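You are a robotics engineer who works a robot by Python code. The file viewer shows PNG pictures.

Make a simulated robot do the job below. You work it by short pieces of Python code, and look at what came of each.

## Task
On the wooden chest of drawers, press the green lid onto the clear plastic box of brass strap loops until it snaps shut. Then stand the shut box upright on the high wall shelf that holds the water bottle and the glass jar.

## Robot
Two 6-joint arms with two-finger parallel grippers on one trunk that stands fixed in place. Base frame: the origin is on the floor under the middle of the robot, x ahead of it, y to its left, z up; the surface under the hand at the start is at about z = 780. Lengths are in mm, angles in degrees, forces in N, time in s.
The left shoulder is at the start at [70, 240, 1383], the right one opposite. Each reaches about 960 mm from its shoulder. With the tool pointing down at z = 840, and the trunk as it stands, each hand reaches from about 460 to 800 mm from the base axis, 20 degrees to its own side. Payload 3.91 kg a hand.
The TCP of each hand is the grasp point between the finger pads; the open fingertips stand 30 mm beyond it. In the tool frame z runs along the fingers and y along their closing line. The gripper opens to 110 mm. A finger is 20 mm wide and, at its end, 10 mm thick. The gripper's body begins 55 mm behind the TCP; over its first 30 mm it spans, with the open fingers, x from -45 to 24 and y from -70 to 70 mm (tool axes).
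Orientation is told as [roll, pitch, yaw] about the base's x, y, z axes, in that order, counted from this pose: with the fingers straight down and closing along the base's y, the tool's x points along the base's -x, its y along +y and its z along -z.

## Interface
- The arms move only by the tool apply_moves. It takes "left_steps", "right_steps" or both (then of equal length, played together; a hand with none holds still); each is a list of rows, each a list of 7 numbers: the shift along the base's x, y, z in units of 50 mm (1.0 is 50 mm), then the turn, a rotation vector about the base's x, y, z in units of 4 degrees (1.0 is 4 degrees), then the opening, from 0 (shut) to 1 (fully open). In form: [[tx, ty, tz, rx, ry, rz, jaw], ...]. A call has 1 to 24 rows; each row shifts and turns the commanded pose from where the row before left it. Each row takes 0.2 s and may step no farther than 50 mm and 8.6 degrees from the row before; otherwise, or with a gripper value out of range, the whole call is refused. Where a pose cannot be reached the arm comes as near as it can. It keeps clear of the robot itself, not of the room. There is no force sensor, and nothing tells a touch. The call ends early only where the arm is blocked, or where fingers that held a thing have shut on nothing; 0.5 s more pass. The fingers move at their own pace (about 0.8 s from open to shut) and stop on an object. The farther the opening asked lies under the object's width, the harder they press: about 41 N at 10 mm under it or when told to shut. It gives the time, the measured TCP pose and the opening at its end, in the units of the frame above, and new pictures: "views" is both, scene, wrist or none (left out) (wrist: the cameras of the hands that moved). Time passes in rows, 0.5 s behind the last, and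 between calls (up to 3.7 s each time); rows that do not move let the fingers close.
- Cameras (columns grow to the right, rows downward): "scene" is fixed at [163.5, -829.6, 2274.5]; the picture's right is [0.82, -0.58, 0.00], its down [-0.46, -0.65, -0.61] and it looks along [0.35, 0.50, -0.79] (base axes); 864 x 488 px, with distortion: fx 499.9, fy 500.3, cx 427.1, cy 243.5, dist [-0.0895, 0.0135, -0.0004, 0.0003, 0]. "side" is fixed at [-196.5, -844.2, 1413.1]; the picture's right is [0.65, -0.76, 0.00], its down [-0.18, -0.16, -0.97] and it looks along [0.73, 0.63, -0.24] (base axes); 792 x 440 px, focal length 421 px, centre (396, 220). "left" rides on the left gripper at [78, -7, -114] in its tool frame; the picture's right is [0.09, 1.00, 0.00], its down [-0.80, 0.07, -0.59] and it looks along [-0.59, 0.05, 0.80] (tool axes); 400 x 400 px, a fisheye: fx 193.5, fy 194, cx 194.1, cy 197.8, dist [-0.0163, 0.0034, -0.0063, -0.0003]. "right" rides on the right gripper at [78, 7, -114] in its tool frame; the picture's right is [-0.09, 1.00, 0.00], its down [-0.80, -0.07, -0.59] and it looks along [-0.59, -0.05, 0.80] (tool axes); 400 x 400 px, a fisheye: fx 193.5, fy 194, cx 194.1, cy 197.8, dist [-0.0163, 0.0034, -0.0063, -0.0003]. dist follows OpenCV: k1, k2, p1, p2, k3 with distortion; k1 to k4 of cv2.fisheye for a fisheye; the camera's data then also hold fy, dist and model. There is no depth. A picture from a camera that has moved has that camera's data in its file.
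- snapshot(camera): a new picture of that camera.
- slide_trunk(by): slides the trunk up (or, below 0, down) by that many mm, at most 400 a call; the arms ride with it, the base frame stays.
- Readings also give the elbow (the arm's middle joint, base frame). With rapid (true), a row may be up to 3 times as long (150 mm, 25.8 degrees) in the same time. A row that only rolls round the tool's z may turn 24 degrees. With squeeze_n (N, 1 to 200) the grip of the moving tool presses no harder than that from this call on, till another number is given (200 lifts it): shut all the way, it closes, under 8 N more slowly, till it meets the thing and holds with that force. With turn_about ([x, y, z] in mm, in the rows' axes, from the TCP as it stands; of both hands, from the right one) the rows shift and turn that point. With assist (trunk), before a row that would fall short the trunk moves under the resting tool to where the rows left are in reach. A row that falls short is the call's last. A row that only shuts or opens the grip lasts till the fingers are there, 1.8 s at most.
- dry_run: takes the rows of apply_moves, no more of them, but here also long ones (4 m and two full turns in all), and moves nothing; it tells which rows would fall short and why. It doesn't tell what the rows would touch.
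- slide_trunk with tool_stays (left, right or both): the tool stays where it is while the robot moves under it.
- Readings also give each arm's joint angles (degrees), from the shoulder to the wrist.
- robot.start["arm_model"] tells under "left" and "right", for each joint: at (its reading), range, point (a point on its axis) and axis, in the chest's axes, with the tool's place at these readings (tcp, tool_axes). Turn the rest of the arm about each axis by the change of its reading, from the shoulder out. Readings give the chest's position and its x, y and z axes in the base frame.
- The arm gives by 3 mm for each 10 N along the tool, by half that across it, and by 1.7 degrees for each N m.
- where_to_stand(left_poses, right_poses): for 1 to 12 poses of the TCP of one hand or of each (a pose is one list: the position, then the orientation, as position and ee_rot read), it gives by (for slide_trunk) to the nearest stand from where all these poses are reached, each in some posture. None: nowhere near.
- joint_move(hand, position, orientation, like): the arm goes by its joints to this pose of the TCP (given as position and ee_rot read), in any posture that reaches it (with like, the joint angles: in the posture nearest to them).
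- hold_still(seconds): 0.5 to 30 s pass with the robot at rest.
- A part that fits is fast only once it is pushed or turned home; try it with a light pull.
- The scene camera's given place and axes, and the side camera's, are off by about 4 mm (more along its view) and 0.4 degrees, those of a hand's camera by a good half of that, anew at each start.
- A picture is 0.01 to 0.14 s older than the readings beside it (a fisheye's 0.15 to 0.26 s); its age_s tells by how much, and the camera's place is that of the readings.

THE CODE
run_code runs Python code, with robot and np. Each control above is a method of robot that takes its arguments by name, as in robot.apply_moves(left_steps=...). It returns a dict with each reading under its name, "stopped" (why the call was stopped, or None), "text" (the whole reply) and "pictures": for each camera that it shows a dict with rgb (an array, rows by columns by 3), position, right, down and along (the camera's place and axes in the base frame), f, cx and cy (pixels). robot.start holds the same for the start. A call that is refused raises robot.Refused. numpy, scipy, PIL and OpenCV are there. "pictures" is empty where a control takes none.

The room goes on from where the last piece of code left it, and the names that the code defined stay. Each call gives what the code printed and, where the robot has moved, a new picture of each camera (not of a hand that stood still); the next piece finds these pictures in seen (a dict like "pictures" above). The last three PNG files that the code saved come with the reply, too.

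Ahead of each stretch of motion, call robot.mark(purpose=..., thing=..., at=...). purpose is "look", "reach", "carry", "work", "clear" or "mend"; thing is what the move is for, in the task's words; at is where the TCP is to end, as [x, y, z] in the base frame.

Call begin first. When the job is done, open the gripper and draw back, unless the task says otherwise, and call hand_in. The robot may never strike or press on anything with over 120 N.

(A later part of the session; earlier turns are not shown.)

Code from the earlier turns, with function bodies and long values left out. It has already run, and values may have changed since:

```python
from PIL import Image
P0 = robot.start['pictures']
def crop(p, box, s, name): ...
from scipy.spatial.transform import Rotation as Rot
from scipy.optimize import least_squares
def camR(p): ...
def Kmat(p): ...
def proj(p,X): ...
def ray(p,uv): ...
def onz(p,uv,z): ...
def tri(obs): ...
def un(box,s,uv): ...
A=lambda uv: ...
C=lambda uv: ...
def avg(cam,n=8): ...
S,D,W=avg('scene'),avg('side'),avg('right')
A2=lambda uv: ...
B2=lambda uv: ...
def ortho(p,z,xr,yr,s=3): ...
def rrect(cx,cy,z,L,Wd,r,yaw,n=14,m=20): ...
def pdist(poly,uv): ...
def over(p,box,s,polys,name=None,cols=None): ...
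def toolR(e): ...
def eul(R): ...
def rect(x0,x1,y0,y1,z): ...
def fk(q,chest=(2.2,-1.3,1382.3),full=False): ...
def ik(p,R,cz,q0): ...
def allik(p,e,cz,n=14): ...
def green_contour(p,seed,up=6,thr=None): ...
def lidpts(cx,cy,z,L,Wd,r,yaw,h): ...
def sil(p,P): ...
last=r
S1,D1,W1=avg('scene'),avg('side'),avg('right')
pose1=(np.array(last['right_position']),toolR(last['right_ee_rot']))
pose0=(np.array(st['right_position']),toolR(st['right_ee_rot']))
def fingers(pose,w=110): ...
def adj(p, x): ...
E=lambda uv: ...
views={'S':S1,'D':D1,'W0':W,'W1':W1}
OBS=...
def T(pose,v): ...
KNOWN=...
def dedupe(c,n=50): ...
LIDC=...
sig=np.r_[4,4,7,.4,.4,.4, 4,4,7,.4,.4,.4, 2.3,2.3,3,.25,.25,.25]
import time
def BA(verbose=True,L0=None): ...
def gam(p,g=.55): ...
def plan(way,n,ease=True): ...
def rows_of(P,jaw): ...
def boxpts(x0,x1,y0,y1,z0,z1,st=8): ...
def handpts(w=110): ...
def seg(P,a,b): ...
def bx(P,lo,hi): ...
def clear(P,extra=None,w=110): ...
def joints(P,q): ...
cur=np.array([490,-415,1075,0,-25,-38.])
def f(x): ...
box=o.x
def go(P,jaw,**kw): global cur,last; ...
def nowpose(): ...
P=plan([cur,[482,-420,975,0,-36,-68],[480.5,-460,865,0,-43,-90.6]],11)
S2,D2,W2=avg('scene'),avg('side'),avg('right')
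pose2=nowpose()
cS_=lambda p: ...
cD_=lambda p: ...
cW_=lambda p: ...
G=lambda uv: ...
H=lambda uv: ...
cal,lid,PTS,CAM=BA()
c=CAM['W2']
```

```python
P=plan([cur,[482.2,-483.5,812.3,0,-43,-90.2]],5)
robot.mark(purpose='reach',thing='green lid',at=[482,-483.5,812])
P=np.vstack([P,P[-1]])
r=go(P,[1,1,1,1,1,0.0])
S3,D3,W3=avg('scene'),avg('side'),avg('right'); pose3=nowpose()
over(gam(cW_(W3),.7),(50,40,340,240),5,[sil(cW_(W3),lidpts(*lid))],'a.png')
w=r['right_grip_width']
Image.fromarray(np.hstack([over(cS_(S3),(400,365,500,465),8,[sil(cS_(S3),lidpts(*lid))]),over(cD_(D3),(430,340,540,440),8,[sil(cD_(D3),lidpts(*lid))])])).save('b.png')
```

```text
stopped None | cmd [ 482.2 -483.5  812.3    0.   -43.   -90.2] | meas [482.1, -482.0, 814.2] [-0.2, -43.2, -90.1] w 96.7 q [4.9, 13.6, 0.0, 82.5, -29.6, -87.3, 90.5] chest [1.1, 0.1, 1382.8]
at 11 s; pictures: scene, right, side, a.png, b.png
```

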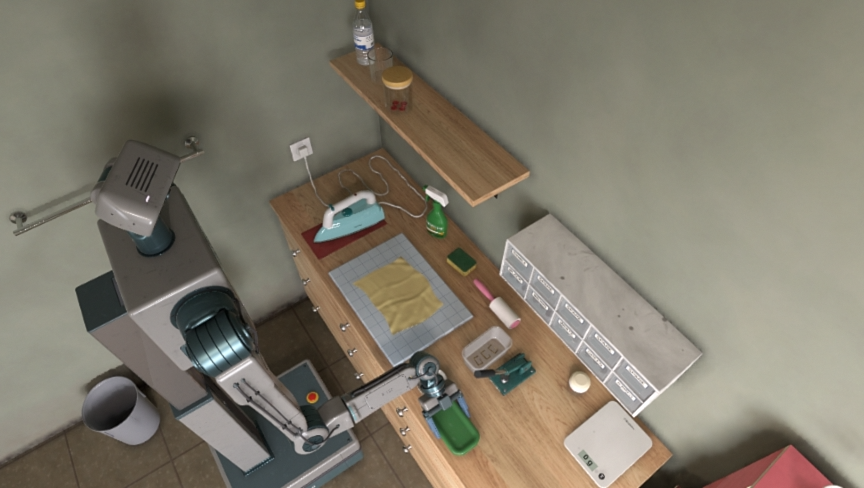

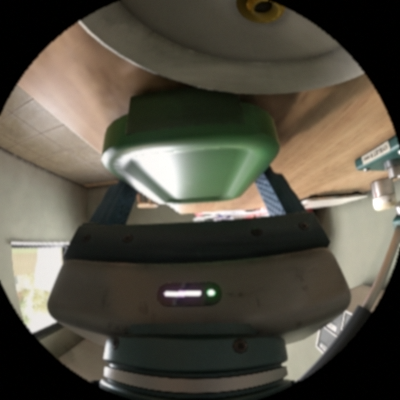

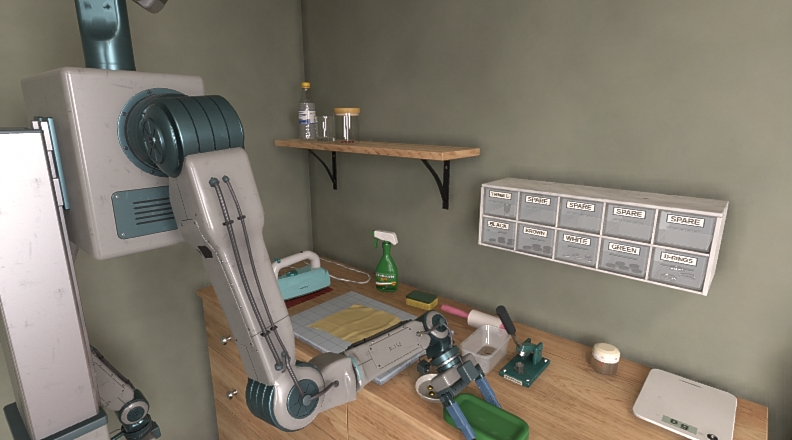

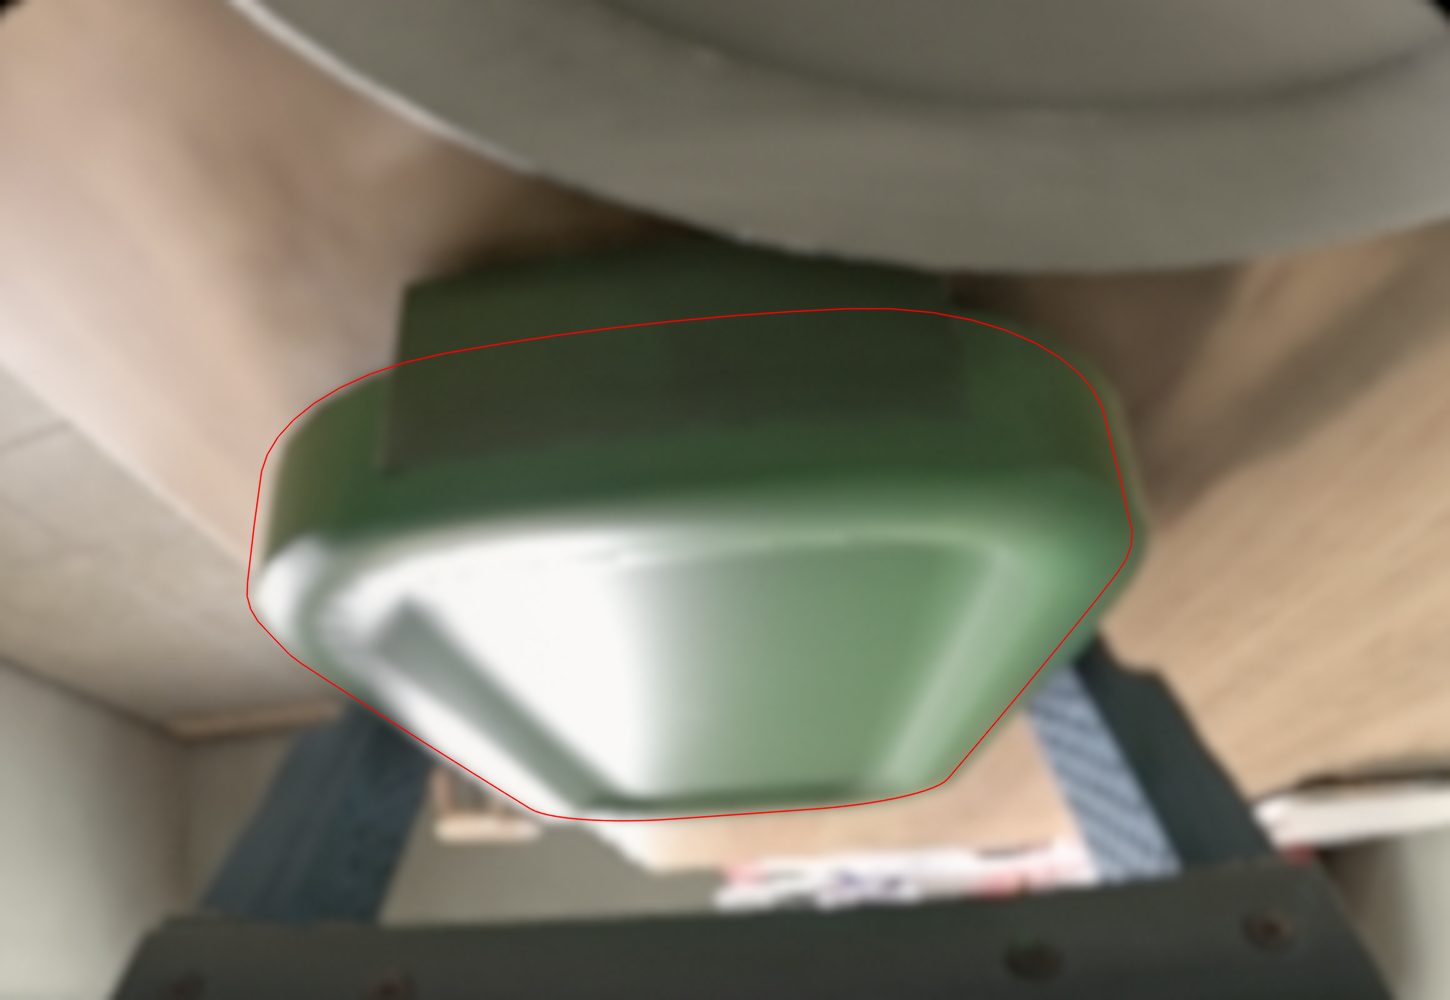

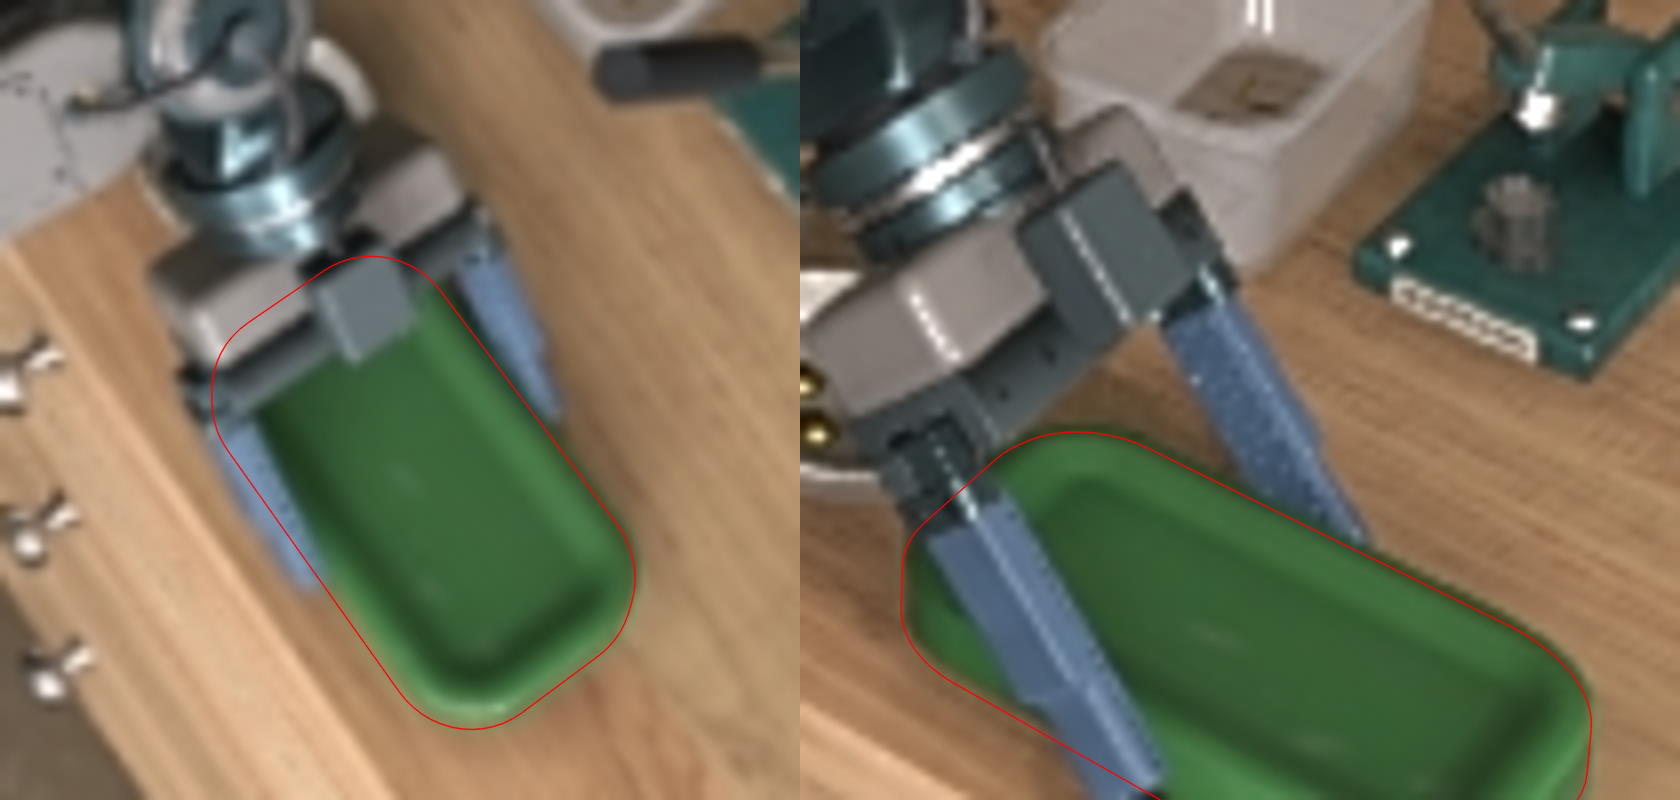

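```python
lidnow=lid.copy(); lidnow[0]=482.1; lidnow[6]=89.9
LP=np.vstack([lidpts(*lidnow),rrect(lidnow[0],lidnow[1],781,170,50,1,89.9)]); LT=(LP-pose3[0])@pose3[1]
P=plan([cur,[483,-478,858,0,-43,-87],[518,-402,912,0,-43,-48],[600,-366,942,0,-43,-8],[690,-373,945,0,-43,4.8]],18)
print(clear(P[3:],LT,97)); print(P.round(0)); rows=rows_of(P,0.0)
print(np.abs(np.array(rows)).max(0)); print(robot.dry_run(right_steps=rows)['text'])
```

```text
{'grip': 16, 'rod': 25, 'press': 58, 'dish': 26, 'org': 114, 'shelf': 287, 'bracket': 270}
[[ 482. -484.  812.    0.  -43.  -90.]
 [ 482. -483.  824.    0.  -43.  -90.]
 [ 483. -480.  846.    0.  -43.  -88.]
 [ 484. -475.  864.    0.  -43.  -86.]
 [ 487. -464.  878.    0.  -43.  -80.]
 [ 492. -450.  888.    0.  -43.  -74.]
 [ 499. -434.  897.    0.  -43.  -66.]
 [ 506. -418.  903.    0.  -43.  -58.]
 [ 515. -405.  910.    0.  -43.  -51.]
 [ 524. -397.  916.    0.  -43.  -44.]
 [ 533. -388.  923.    0.  -43.  -37.]
 [ 545. -380.  929.    0.  -43.  -30.]
 [ 559. -373.  934.    0.  -43.  -23.]
 [ 575. -368.  938.    0.  -43.  -16.]
 [ 595. -366.  942.    0.  -43.   -9.]
 [ 624. -367.  943.    0.  -43.   -3.]
 [ 655. -369.  944.    0.  -43.    1.]
 [ 678. -372.  945.    0.  -43.    3.]
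 [ 690. -373.  945.    0.  -43.    5.]]
[0.63 0.32 0.44 0.   0.   1.97 0.  ]
every row is in reach
at 11 s; pictures: scene, side
```

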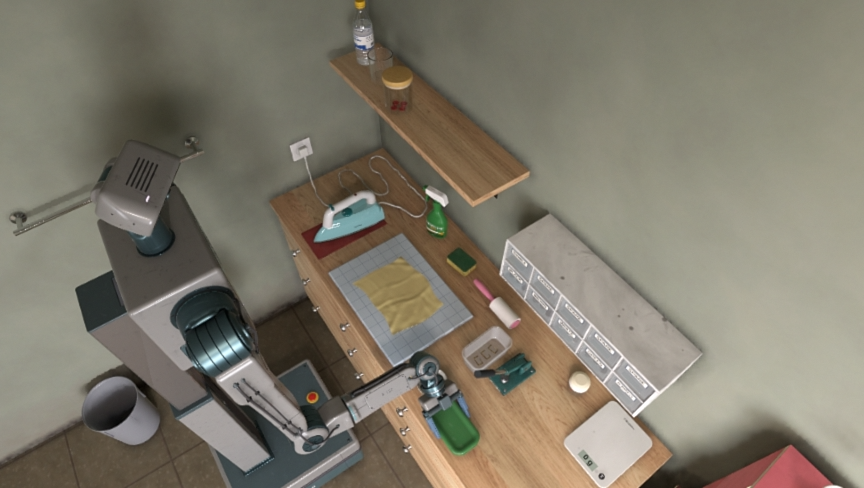

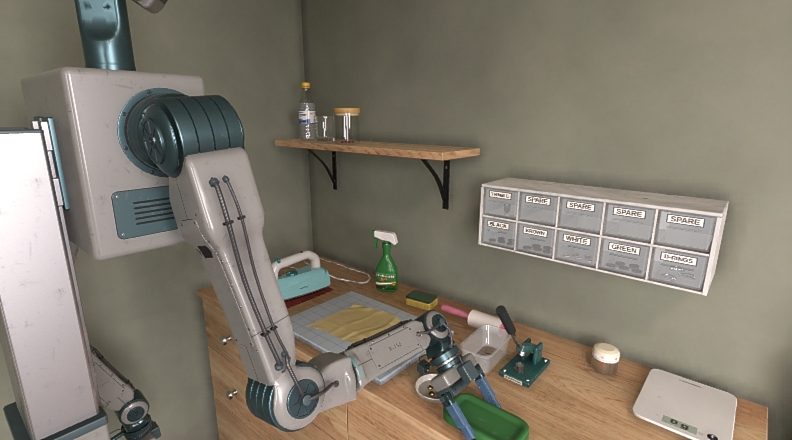

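```python
P=plan([cur,[483,-477,858,0,-43,-87],[512,-392,912,0,-43,-48],[596,-352,942,0,-43,-8],[690,-366,945,0,-43,4.8]],18)
cl=clear(P[3:],LT,97); print(cl); assert min(cl.values())>20
robot.mark(purpose='carry',thing='green lid',at=[692,-375,855])
r=go(P,0.0)
S4,D4,W4=avg('scene'),avg('side'),avg('right'); pose4=nowpose()
def inhand(pose): return LT[:len(lidpts(*lidnow))]@pose[1].T+pose[0]
c=cW_(W4)
over(gam(c,.7),(60,0,340,220),5,[sil(c,inhand(pose4)),rrect(*box)],'a.png')
Image.fromarray(np.hstack([over(cS_(S4),(450,295,550,395),8,[sil(cS_(S4),inhand(pose4)),rrect(*box)]),over(cD_(D4),(435,280,545,380),8,[sil(cD_(D4),inhand(pose4)),rrect(*box)])])).save('b.png')
```

```text
{'grip': 28, 'rod': 39, 'press': 61, 'dish': 26, 'org': 114, 'shelf': 283, 'bracket': 265}
stopped None | cmd [ 690.  -366.   945.     0.   -43.     4.8] | meas [689.9, -366.7, 944.8] [0.1, -42.6, 4.8] w 96.7 q [17.4, 17.6, 0.0, 86.8, 21.9, -61.8, -6.5] chest [1.5, -1.7, 1382.7]
at 15 s; pictures: scene, right, side, a.png, b.png
```

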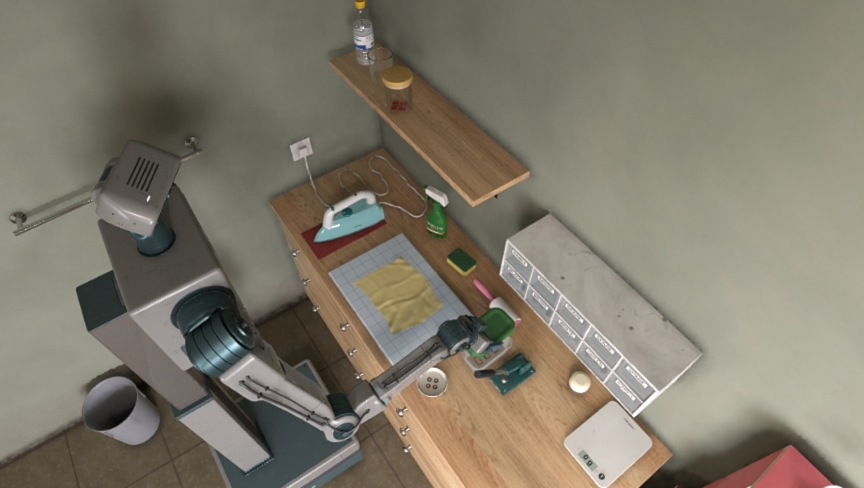

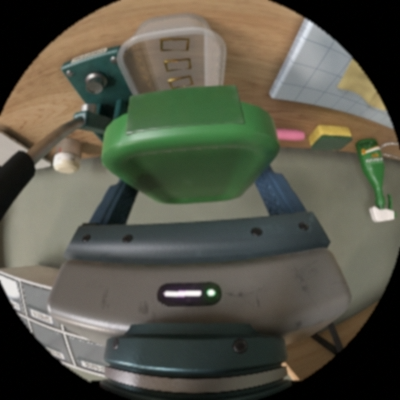

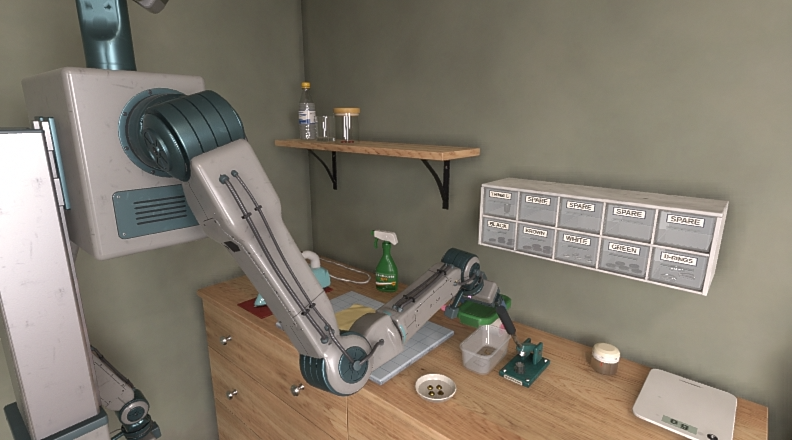

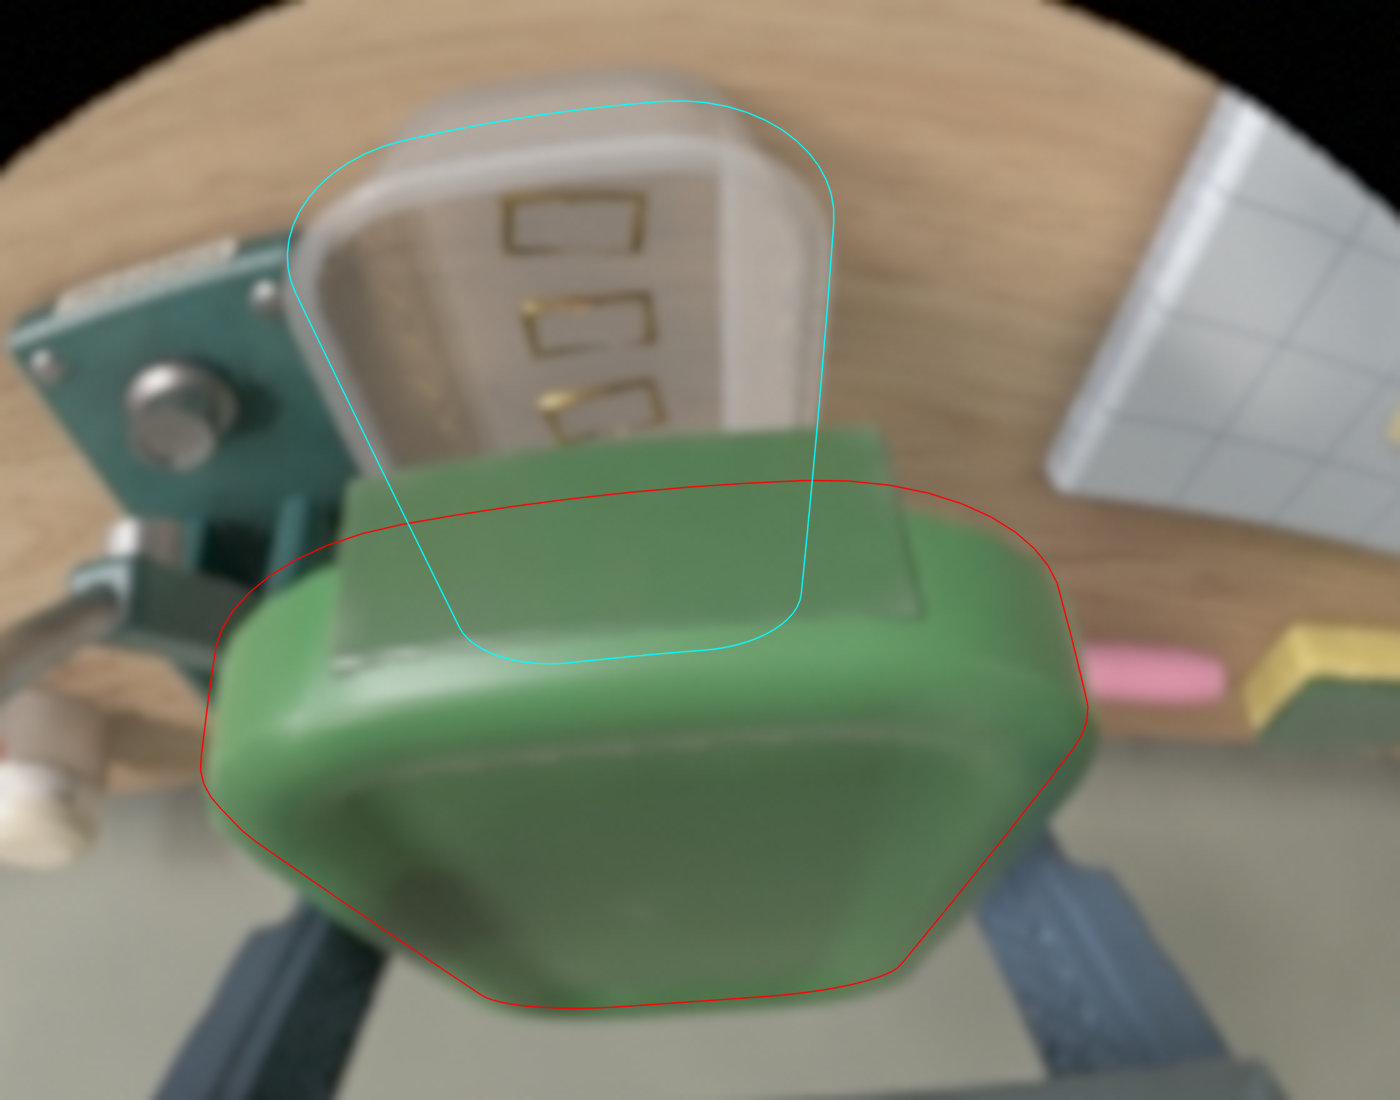

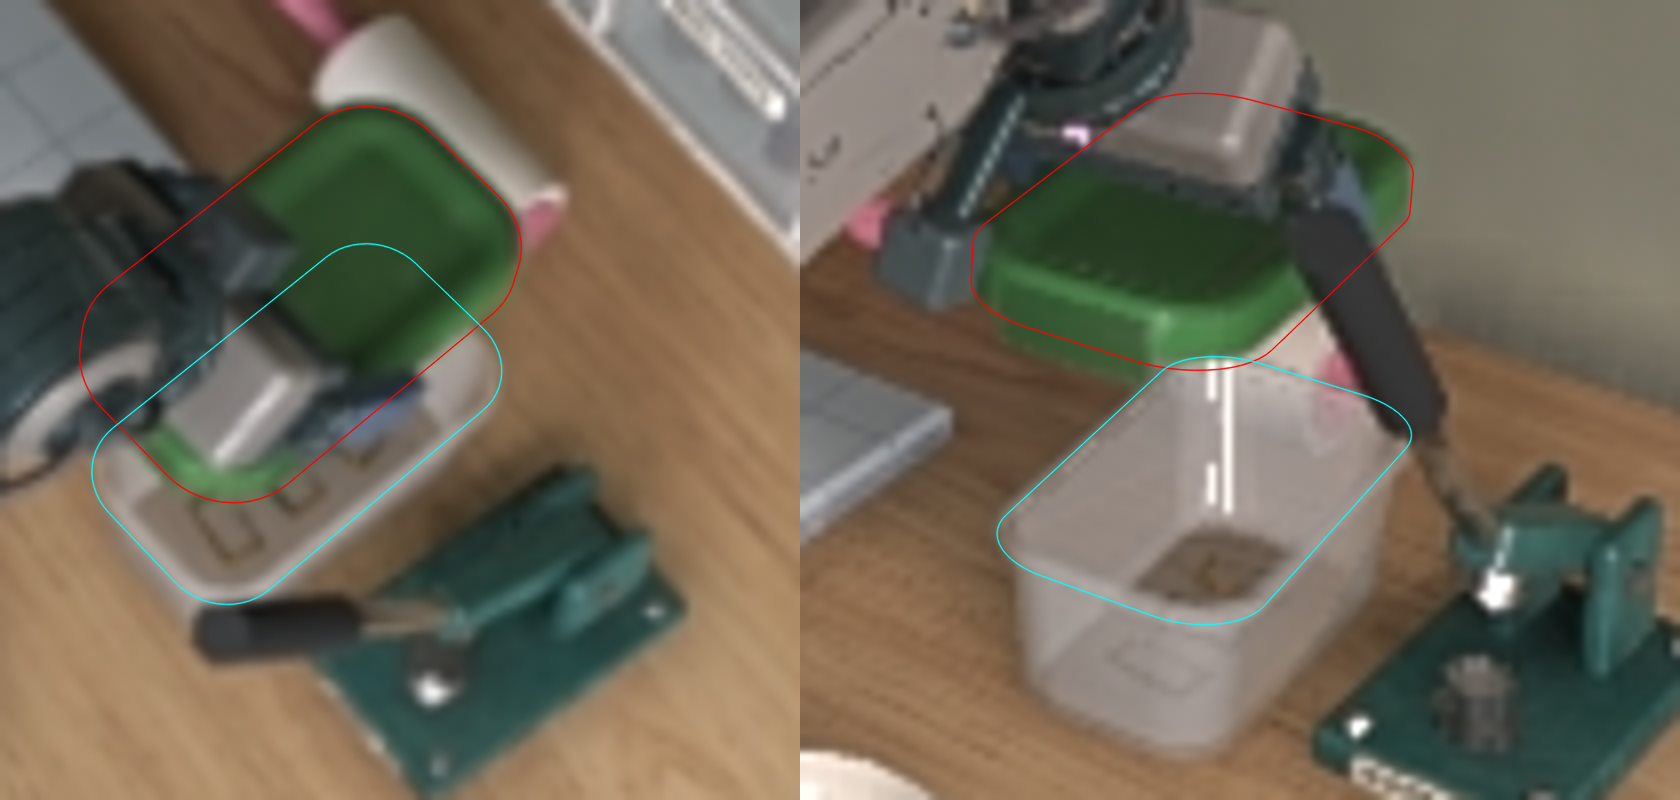

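```python
def rel(p,pose): return pose[1].T@(np.array(p['position'])-pose[0]), camR(p)@pose[1]
for nm,p_,ps in (('0',W,pose0),('1',W1,pose1),('2',W2,pose2),('3',W3,pose3),('4',W4,pose4)):
    a,b=rel(p_,ps); print(nm,a,b.round(4).ravel().tolist())
a0,b0=rel(P0['right'],pose0)
def pose_of(p):
    R=camR(p).T@b0; return (np.array(p['position'])-R@a0,R)
for p_ in (W,W1,W2,W3,W4):
    ps=pose_of(p_); print(ps[0],eul(ps[1]))
r=robot.snapshot(camera='right'); print({k:v for k,v in r.items() if k!='pictures'})
over(gam(W4,.9),(105,5,255,140),10,[],'a.png')
over(gam(S1,.9),(455,315,525,385),16,[],'b.png')
over(gam(D,.9),(452,315,522,385),16,[],'c.png')
```

```text
0 [  76.1     8.7  -114.52] [-0.0892, 0.996, 0.0003, -0.8019, -0.0717, -0.5931, -0.5907, -0.0531, 0.8051]
1 [  78.4     6.88 -115.13] [-0.0872, 0.9962, 0.0001, -0.801, -0.07, -0.5945, -0.5923, -0.0519, 0.8041]
2 [  78.68    9.31 -114.44] [-0.0883, 0.9961, -0.0012, -0.8007, -0.0717, -0.5947, -0.5925, -0.0516, 0.8039]
3 [  78.99    8.07 -113.44] [-0.0889, 0.996, 0.0, -0.8017, -0.0716, -0.5934, -0.5911, -0.0528, 0.8049]
4 [  76.91    8.14 -114.32] [-0.0874, 0.9962, -0.0017, -0.7997, -0.0712, -0.5962, -0.594, -0.0508, 0.8029]
[ 462.1 -479.3 1468.2] [ 0.1 -0.1 -0. ]
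[ 487.64 -414.55 1074.19] [ -0.05 -25.2  -37.87]
[ 480.24 -457.96  864.76] [  0.03 -43.22 -90.73]
[ 481.51 -480.65  811.49] [ -0.2  -43.22 -90.08]
[ 689.61 -366.96  944.63] [  0.1  -42.83   4.94]
{'stopped': None, 'text': 'taken', 'taken': ''}
at 15 s; pictures: a.png, b.png, c.png
```

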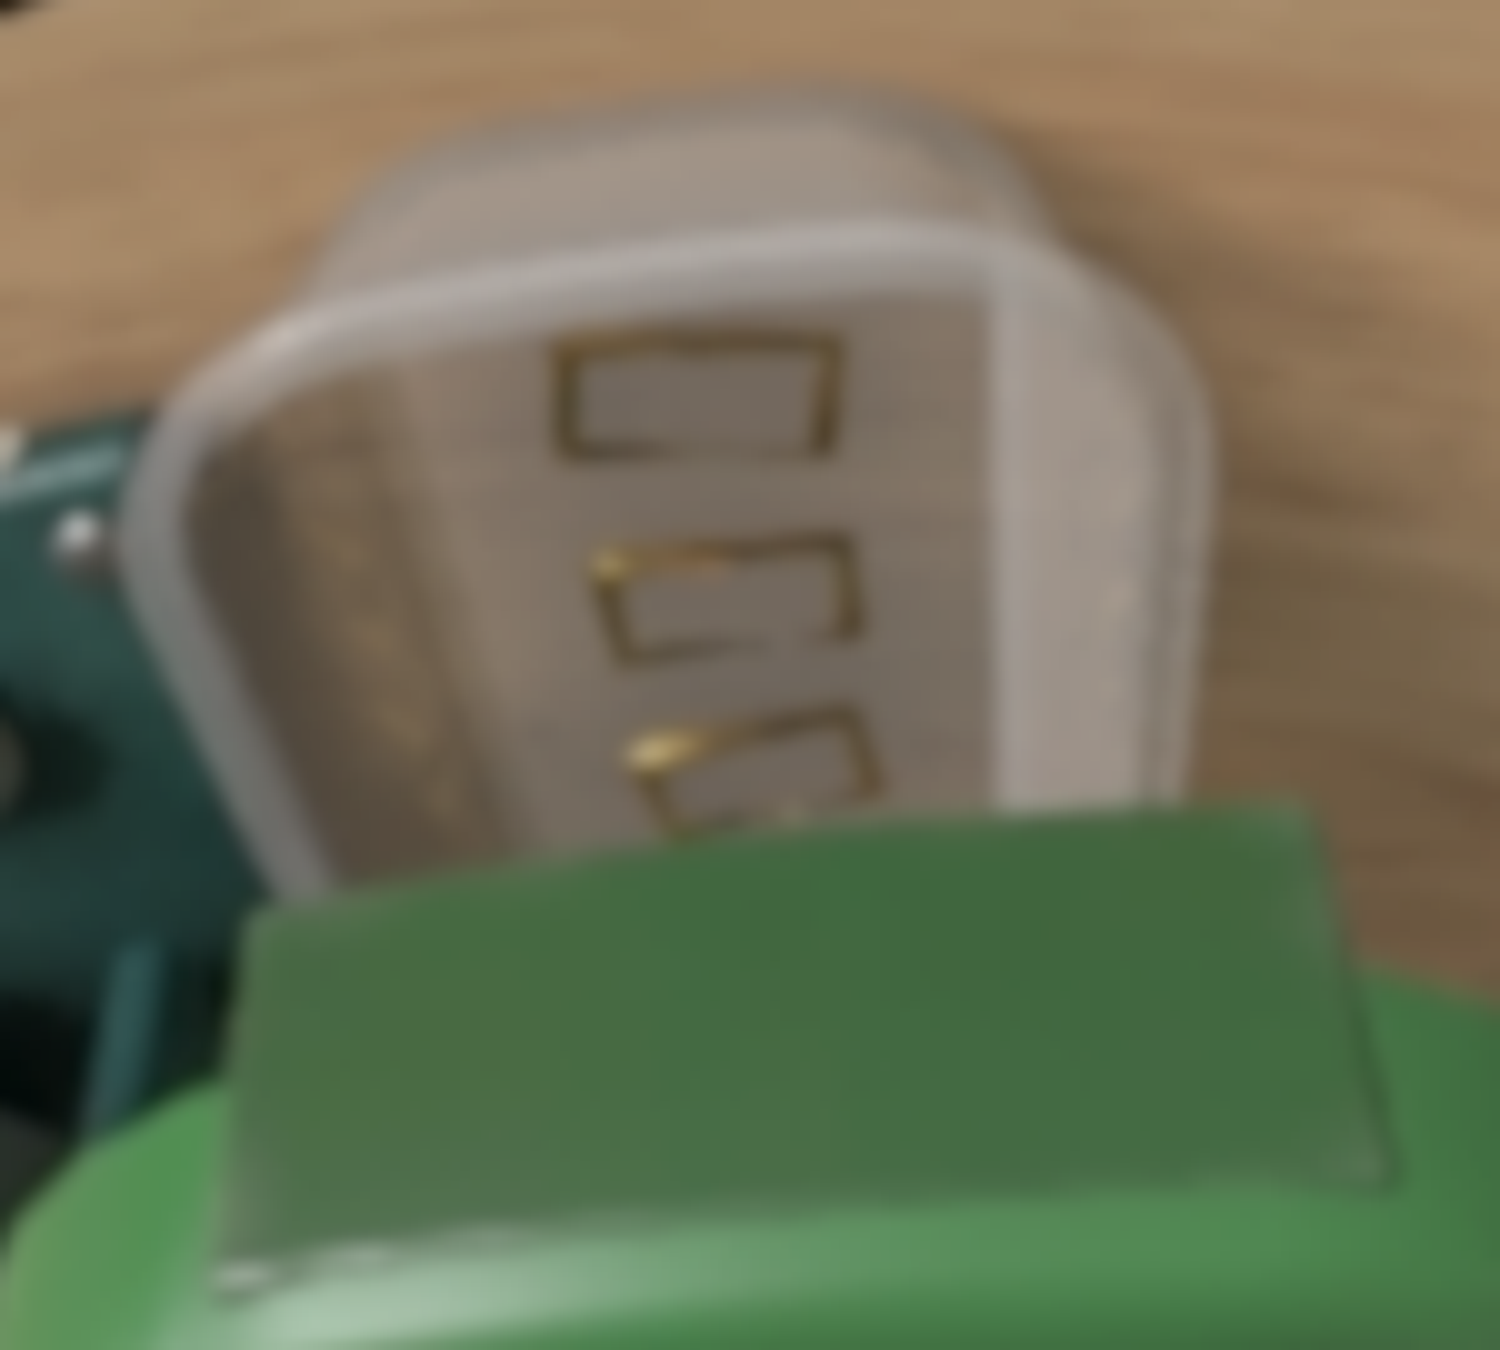

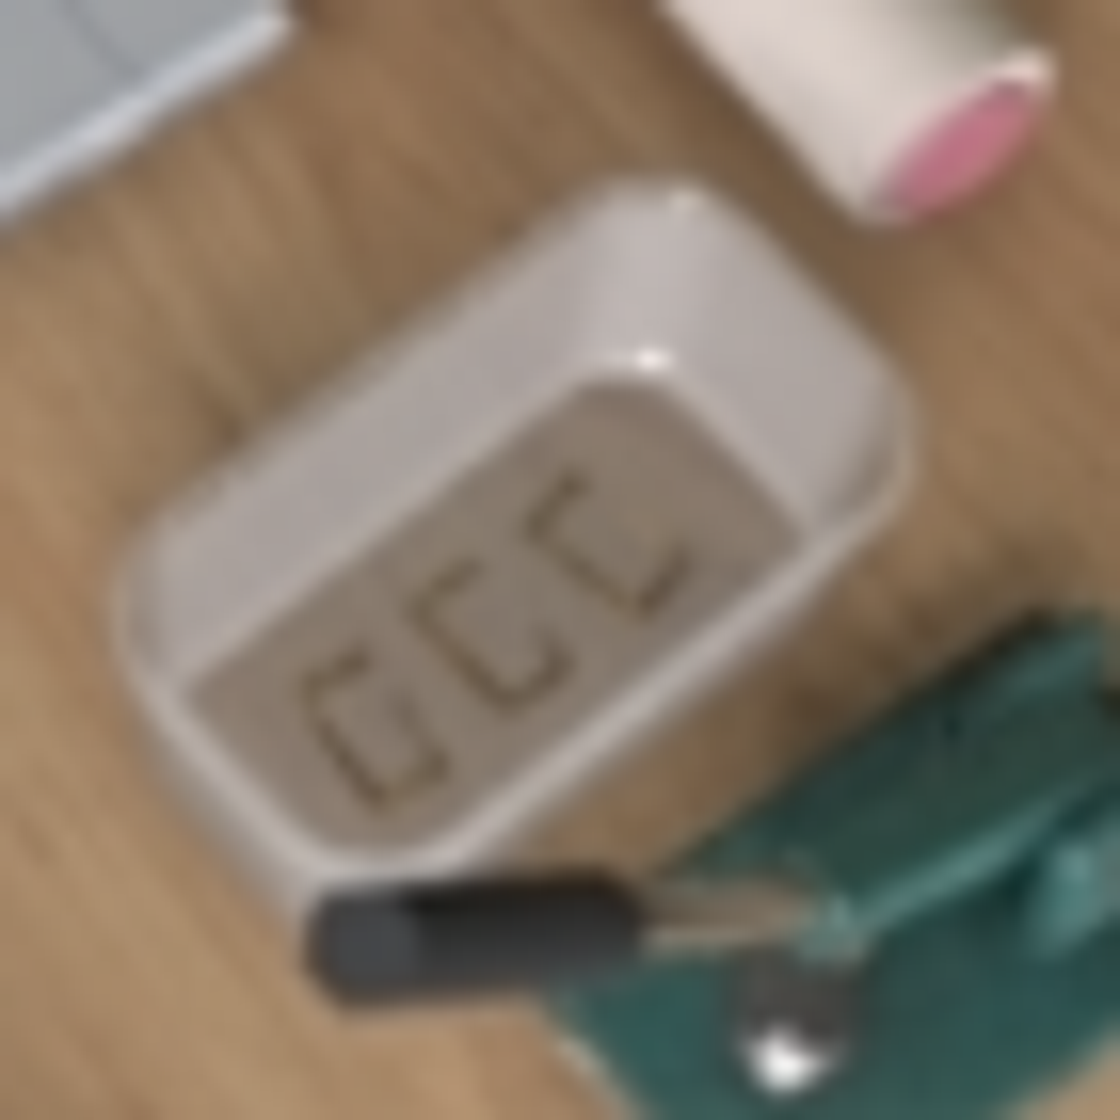

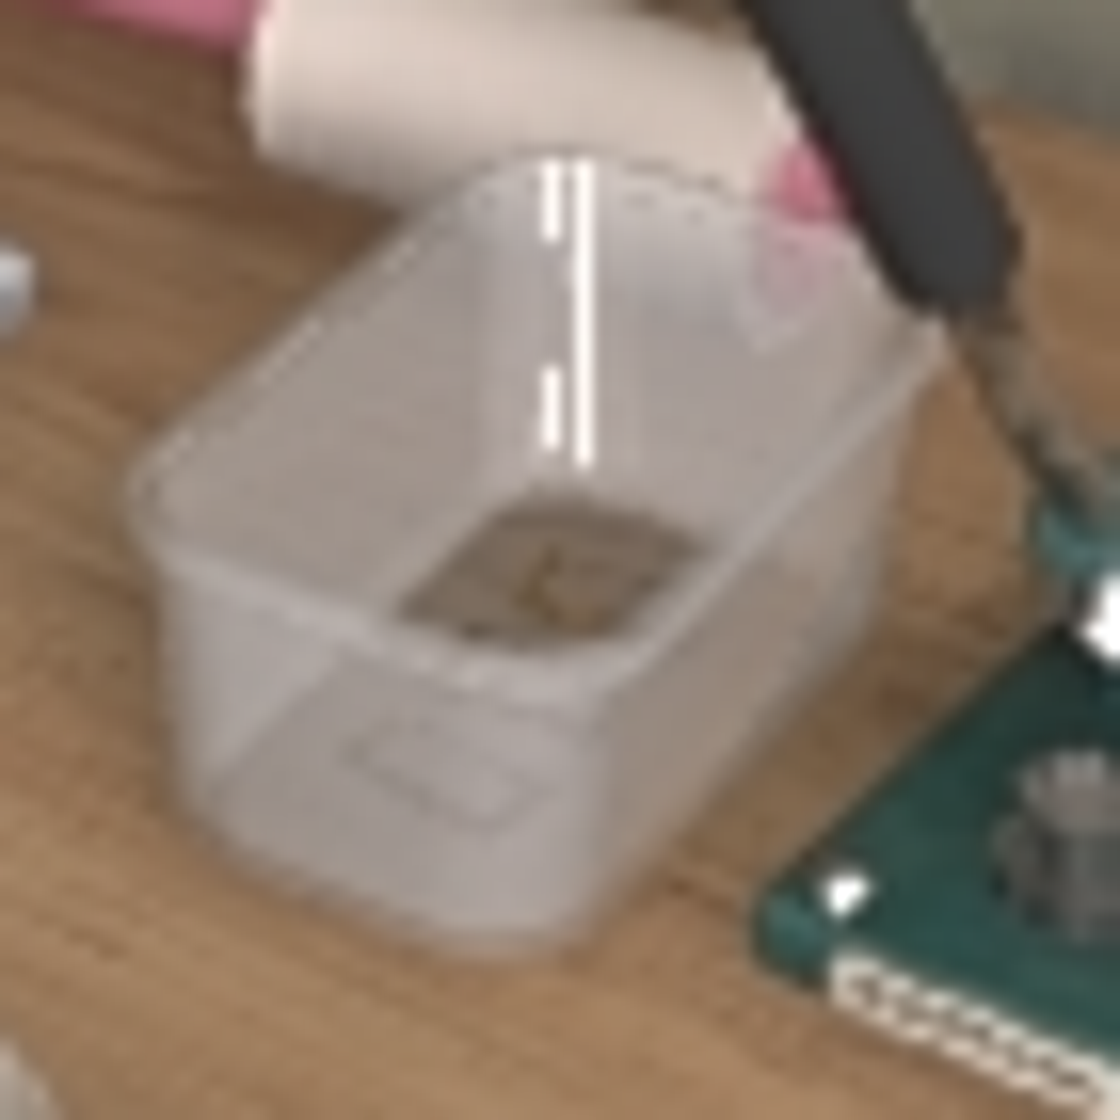

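```python
def pdist(poly,uv):
    uv=np.atleast_2d(uv); a=poly; ab=np.roll(poly,-1,0)-a; l2=np.maximum((ab*ab).sum(1),1e-12)
    qa=uv[:,None,:]-a[None]; t=np.clip((qa*ab).sum(2)/l2,0,1); dv=qa-ab*t[...,None]; d=np.hypot(dv[...,0],dv[...,1]); i=d.argmin(1); n=np.arange(len(uv))
    area=np.sign((a[:,0]*ab[:,1]-a[:,1]*ab[:,0]).sum())
    return -area*d[n,i]*np.sign(ab[i,0]*dv[n,i,1]-ab[i,1]*dv[n,i,0])   # + outside
J=lambda uv:un((105,5),10,uv); K=lambda uv:un((455,315),16,uv); M=lambda uv:un((452,315),16,uv); N3=lambda uv:un((50,40),5,uv)
RIM={'W4':[J(u) for u in [(275,890),(200,730),(140,610),(118,540),(130,470),(175,390),(240,332),(310,296),(450,265),(650,235),(850,218),(980,222),(1060,248),(1140,300),(1195,365),(1216,450),(1210,580),(1197,690),(1183,790)]],
 'S':[K(u) for u in [(108,620),(125,560),(200,490),(350,370),(500,250),(590,188),(660,172),(730,200),(820,290),(895,380),(918,440),(895,505),(800,592),(650,712),(500,830),(290,868),(215,790),(140,705)]],
 'D':[M(u) for u in [(125,500),(150,455),(250,360),(350,268),(440,190),(500,158),(570,150),(660,165),(760,195),(945,350),(860,450),(760,565),(660,672),(600,708),(520,712),(430,682),(300,625),(180,570)]],
 'W1':[un((225,75),12,u) for u in [(160,490),(200,570),(300,680),(420,810),(520,895),(600,908),(720,858),(890,740),(880,630),(760,440),(640,270)]]}
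INN={'W4':[J(u) for u in [(340,880),(270,735),(210,610),(182,520),(200,460),(260,405),(340,370),(450,345),(650,315),(850,297),(970,295),(1145,600),(1140,780)]],
 'S':[K(u) for u in [(190,710),(250,778),(310,835),(370,852),(440,830),(560,738),(680,642),(790,552)]],
 'D':[M(u) for u in [(410,622),(470,645),(540,652),(610,640),(660,602),(700,560)]]}
OBS['sNL']['W4']=G((266,298)); OBS['sNR']['W4']=G((45,365))
OBS['loop1a']={'S':K((302,688)),'W4':J((835,345))}; OBS['loop1b']={'S':K((380,808)),'W4':J((562,348))}
OBS['loop2a']={'S':K((408,605)),'W4':J((845,540))}; OBS['loop2b']={'S':K((508,712)),'W4':J((598,565))}
OBS['loop3a']={'S':K((524,525)),'W4':J((850,712))}; OBS['loop3b']={'S':K((640,615)),'W4':J((635,755))}
TAB={'W2':[H((357,272)),H((985,205))],'W3':[N3((405,288)),N3((937,235))],'W4':[J((248,915)),J((1305,797))]}
cW4=green_contour(W4,(190,140),thr=14)
LH={'W4':np.array([G(u) for u in [(320,570),(270,597),(228,635),(213,700),(205,780),(220,835),(280,885),(420,970),(480,1005),(560,1020),(680,1017),(800,1005),(880,988),(925,962),(1070,795),(1097,740),(1085,670),(1062,590),(1020,545),(960,518),(915,507)]])}
def sel(c,fn): return dedupe(c[fn(c)],25)
LH['S4']=np.array([un((450,295),8,u) for u in [(260,168),(310,127),(365,104),(420,122),(470,170),(512,220),(521,262),(505,303),(460,342),(290,478),(240,499),(195,488),(160,452)]])
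LH['D4']=np.array([un((435,280),8,(u[0]-800,u[1])) for u in [(1345,120),(1390,138),(1412,170),(1408,212),(1385,240),(1295,322),(1250,360),(1200,368),(976,280),(980,235)]])
CMD={0:None,1:[490,-415,1075,0,-25,-38],2:[480.5,-460,865,0,-43,-90.6],3:[482.2,-483.5,812.3,0,-43,-90.2],4:[690,-366,945,0,-43,4.8]}
RD={0:(pose0,W),1:(pose1,W1),2:(pose2,W2),3:(pose3,W3),4:(pose4,W4)}
a_n=np.array([77.9,7.3,-114.3]); b_n=np.mean([rel(p_,ps)[1] for ps,p_ in RD.values()],0); u_,s_,v_=np.linalg.svd(b_n); b_n=u_@v_
def fuse(i):
    ps,p_=RD[i]; Rs=[ps[1],camR(p_).T@b_n]
    if CMD[i] is not None: Rs.append(toolR(CMD[i][3:]))
    R=Rot.from_matrix(Rs[:2]).mean().as_matrix(); ts=[ps[0],np.array(p_['position'])-R@a_n]
    if CMD[i] is not None: ts.append(np.array(CMD[i][:3],float))
    return np.mean(ts,0),R
def wcam(ps,m):
    q={k:W[k] for k in ('f','fy','cx','cy','dist','model')}; q['position']=ps[0]+ps[1]@a_n; q['right'],q['down'],q['along']=b_n@ps[1].T
    return adj(q,m)
def lidshape(L,Wd,r,h,fl):
    return np.vstack([rrect(0,0,0,L,Wd,r,0,8,4)]+[rrect(0,0,h-fl+fl*np.sin(a),L-2*fl*(1-np.cos(a)),Wd-2*fl*(1-np.cos(a)),r-fl*(1-np.cos(a)),0,8,4) for a in np.radians([0,30,60,90])])
def Rz(a): return Rot.from_euler('z',a,degrees=True).as_matrix()
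KN=[('D',0,(0,60,29),un((430,0),9,(252,889)),.5),('D',0,(0,-60,29),un((430,0),9,(831,881)),.5),('S',0,(9,-64,29),un((380,205),7,(615,990)),.8),('S',0,(9,56,29),un((380,205),7,(350,664)),.8),
 ('S',1,(0,-64,29),un((380,305),9,(573,787)),.6),('D',1,(0,-64,29),un((410,225),9,(578,770)),.6),('W1',1,(10,-60.5,29),un((50,140),5,(376,139)),.7),('W1',1,(10,60.5,29),un((50,140),5,(1074,83)),.7),
 ('D',2,(0,60,29),un((430,340),8,(490,353)),.6),('D',2,(0,-60,29),un((430,340),8,(246,583)),.6),('S',2,(0,60,29),un((400,365),8,(526,310)),.6),('S',2,(0,-60,29),un((400,365),8,(255,497)),.6)]
def BA2(init=None,nfev=14):
    F={i:fuse(i) for i in RD}; names=list(OBS)
    vv=dict(views); vv.update({'W%d'%i:RD[i][1] for i in RD})
    blocks={'cal':cal,'dp':np.zeros(6*len(RD)),'lt':[481,-498.7,789.3,-90.2],'ls':[168,98,30,17,5],'tab':[85,25,-9],'lh':[482,-498.7,-90.1],
            'box':[711,-374,838,162,91,26,4.8],'bt':[3,5],'b':[0,0,0],'X':np.concatenate([tri([(vv[k],uv) for k,uv in OBS[n].items()])[0] for n in names])}
    sl={};i0=0
    for k,v in blocks.items(): sl[k]=slice(i0,i0+len(v)); i0+=len(v)
    x0=np.concatenate([np.array(v,float) for v in blocks.values()])
    def f(x,det=False):
        g={k:x[s] for k,s in sl.items()}; dp=g['dp'].reshape(-1,6)
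        ps={i:(F[i][0]+dp[j,:3],Rot.from_rotvec(np.radians(dp[j,3:])).as_matrix()@F[i][1]) for j,i in enumerate(RD)}
        c={'S':adj(S1,g['cal'][:6]),'D':adj(D1,g['cal'][6:12])}; c.update({'W%d'%i:wcam(ps[i],g['cal'][12:]) for i in RD})
        r=[g['cal']/sig,(dp/[.5,.5,.5,.08,.08,.08]).ravel(),g['b']/.3,[(g['bt'][0]-3)/1,(g['ls'][1]-98)/1.]]; d={}; X=g['X'].reshape(-1,3)
        for n,P in zip(names,X):
            for k,uv in OBS[n].items():
                e=proj(c[k],P)[0]-uv; r.append(e/(.35 if k in 'SD' else .6)); d[n,k]=e
        for j,(k,i,v,uv,s) in enumerate(KN):
            e=proj(c[k],T(ps[i],v))[0]-uv; r.append(e/s); d[j,k]=e
        sh=lidshape(*g['ls']); tb=np.array([[-g['tab'][0],-g['tab'][1],g['tab'][2]],[-g['tab'][0],g['tab'][1],g['tab'][2]]])
        bb=lambda k:g['b']['SDW'.index(k[0])]
        ontab=lambda Q:Q@Rz(g['lt'][3]).T+g['lt'][:3]
        tl=lambda Q:(Q@Rz(g['lh'][2]).T+[g['lh'][0],g['lh'][1],g['lt'][2]]-ps[3][0])@ps[3][1]
        held=lambda Q,i:tl(Q)@ps[i][1].T+ps[i][0]
        o_=tl(np.array([[0,0,0.],[100,0,0]])); r.append([o_[0,1]/.4,(o_[1,1]-o_[0,1])/.4,(g['lt'][2]+g['tab'][2]-X[0,2])/.5])
        for k,cc in LIDC.items():
            e=pdist(proj(c[k],sil(c[k],ontab(sh))),cc)-bb(k); r.append(e/1.); d['lid',k]=np.array([e.mean(),e.std()])
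        for k,cc in LH.items():
            cam=c[k if k[0]=='W' else k[0]]; e=pdist(proj(cam,sil(cam,held(sh,int(k[1])))),cc)-bb(k); r.append(e/.8); d['lidh',k]=np.array([e.mean(),e.std()])
        for k,cc in TAB.items():
            e=(proj(c[k],ontab(tb) if k=='W2' else held(tb,int(k[1])))-cc).ravel(); r.append(e/.8); d['tab',k]=e
        B_=g['box']; lo=B_.copy(); lo[2]-=g['bt'][0]; Pb=np.vstack([rrect(*B_,8,4),rrect(*lo,8,4)]); inn=B_-np.array([0,0,0,2,2,1,0])*g['bt'][1]
        for k,cc in RIM.items():
            e=pdist(proj(c[k],sil(c[k],Pb)),np.array(cc))-bb(k); r.append(e/(.6 if k in 'SD' else .9)); d['rim',k]=np.array([e.mean(),e.std()])
        for k,cc in INN.items():
            e=pdist(proj(c[k],rrect(*inn)),np.array(cc)); r.append(e/(.7 if k in 'SD' else 1.)); d['inn',k]=np.array([e.mean(),e.std()])
        if det: return g,d,ps,c,tl,sh,tb,dict(zip(names,X))
        return np.concatenate(r)
    o=least_squares(f,x0,loss='soft_l1',f_scale=1.5,max_nfev=nfev,x_scale='jac'); sd=np.sqrt(np.diag(np.linalg.pinv(o.jac.T@o.jac)))
    out=f(o.x,True)
    for k in blocks:
        if k not in('X',): print(k,out[0][k],'' if k=='dp' else sd[sl[k]])
    print({k:v.round(1).tolist() for k,v in out[1].items() if np.abs(v).max()>.7 or k[0] in('lid','lidh','rim','inn','tab')})
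    return out
t=time.time(); g,dd,PS,CM,tl,sh,tb,PTS=BA2(); print(time.time()-t)
for k in ('knot','shFR','shBR','shFL','orgFL','htip','loop1a'): print(k,PTS[k])
for i in PS: print(i,PS[i][0],eul(PS[i][1]))
```

```text
cal [ 0.26  0.4  -3.78  0.24  0.15 -0.04 -1.09 -2.99 -0.14  0.25  0.06  0.12 -0.73  0.12 -1.25  0.18 -0.01 -0.18] [2.26 2.28 3.52 0.09 0.1  0.13 1.92 2.35 1.63 0.14 0.12 0.1  0.42 0.53 0.68 0.1  0.11 0.13]
dp [-0.25  0.07  0.07 -0.01  0.01  0.    0.89 -0.12 -0.01 -0.03 -0.07  0.03  0.18  0.07  0.78 -0.02  0.    0.   -0.    0.   -0.48  0.02 -0.   -0.   -0.66 -0.03
 -0.26  0.03  0.06 -0.04] 
lt [ 481.1  -498.54  790.03  -90.35] [0.58 0.63 0.8  0.31]
ls [169.67  97.65  29.75  17.14   3.88] [1.12 0.7  1.22 0.85 1.43]
tab [ 82.    25.41 -11.16] [1.53 0.58 1.52]
lh [ 482.37 -496.98  -90.42] [0.59 0.86 0.22]
box [ 708.77 -375.03  840.1   162.86   90.79   25.7     4.33] [0.99 0.59 1.03 1.5  0.82 1.17 0.43]
bt [3.89 5.96] [0.81 0.42]
b [-0.05 -0.14 -0.33] [0.13 0.14 0.14]
{('ey-', 'W0'): [0.7, -0.0], ('sNR', 'W4'): [-0.4, -1.1], ('sNL', 'W4'): [-0.0, -0.9], (4, 'S'): [0.1, -0.8], ('lid', 'S'): [-0.0, 0.2], ('lid', 'D'): [-0.1, 0.2], ('lid', 'W0'): [-0.1, 0.3], ('lid', 'W1'): [-0.1, 0.3], ('lid', 'W2'): [-0.1, 0.8], ('lidh', 'W4'): [0.2, 0.3], ('lidh', 'S4'): [-0.0, 0.9], ('lidh', 'D4'): [-0.1, 0.6], ('tab', 'W2'): [-0.2, -0.0, -0.5, -0.4], ('tab', 'W3'): [-1.0, -0.4, -1.4, -0.9], ('tab', 'W4'): [0.2, 0.8, 0.6, 1.5], ('rim', 'W4'): [-0.2, 0.4], ('rim', 'S'): [-0.0, 0.3], ('rim', 'D'): [0.2, 0.4], ('rim', 'W1'): [1.2, 0.5], ('inn', 'W4'): [-0.0, 0.5], ('inn', 'S'): [0.0, 0.4], ('inn', 'D'): [0.1, 0.1]}
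27.25429081916809
knot [ 565.48 -274.85  779.04]
shFR [ 762.54 -181.56 1310.22]
shBR [ 958.25 -184.25 1311.69]
shFL [ 764.84  617.77 1309.43]
orgFL [ 797.27 -288.55 1230.18]
htip [ 573.78 -474.01 1006.64]
loop1a [ 668.49 -362.84  790.18]
0 [ 462.7  -478.57 1468.35] [ 0.07 -0.04 -0.03]
1 [ 490.86 -414.8  1074.77] [ -0.   -25.18 -37.95]
2 [ 480.62 -459.52  866.51] [  0.02 -43.14 -90.8 ]
3 [ 482.37 -482.43  812.6 ] [ -0.19 -43.15 -90.13]
4 [ 689.5  -366.16  944.88] [  0.16 -42.61   4.76]
at 15 s; pictures: none, as the robot has not moved
```

```python
box=g['box'].copy(); cal=g['cal'].copy()
P=plan([cur,[693,-373.5,910,-0.2,-43.3,4.7],[694.5,-376,879,-0.3,-43.45,4.65]],5)
print(clear(P,LT,97))
robot.mark(purpose='carry',thing='green lid',at=[694.5,-376,856])
r=go(P,0.0)
S5,D5,W5=avg('scene'),avg('side'),avg('right'); pose5=nowpose(); RD[5]=(pose5,W5); CMD[5]=list(cur)
ps=fuse(5); print(ps[0],eul(ps[1]))
def wc(ps,p_):
    c=wcam(ps,cal[12:]); c['rgb']=p_['rgb']; return c
held=lambda ps:tl(sh)@ps[1].T+ps[0]
c=wc(ps,W5)
over(gam(c,.9),(80,20,300,160),7,[sil(c,held(ps)),rrect(*box)],'a.png')
Image.fromarray(np.hstack([over(cS_(S5),(450,305,535,390),10,[sil(cS_(S5),held(ps)),rrect(*box)]),over(cD_(D5),(440,295,530,380),10,[sil(cD_(D5),held(ps)),rrect(*box)])])).save('b.png')
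over(gam(c,.9),(80,20,300,160),7,[],'c.png')
```

```text
{'grip': 17, 'rod': 25, 'press': 22, 'dish': 76, 'org': 114, 'shelf': 283, 'bracket': 265}
stopped None | cmd [ 694.5  -376.    879.     -0.3   -43.45    4.65] | meas [694.0, -376.7, 877.4] [-0.1, -43.4, 4.8] w 96.7 q [16.9, 16.5, 0.0, 76.4, 23.1, -50.8, -10.9] chest [1.2, -1.7, 1382.7]
[ 694.53 -376.24  878.18] [ -0.21 -43.38   4.79]
at 16 s; pictures: scene, right, side, a.png, b.png, c.png
```

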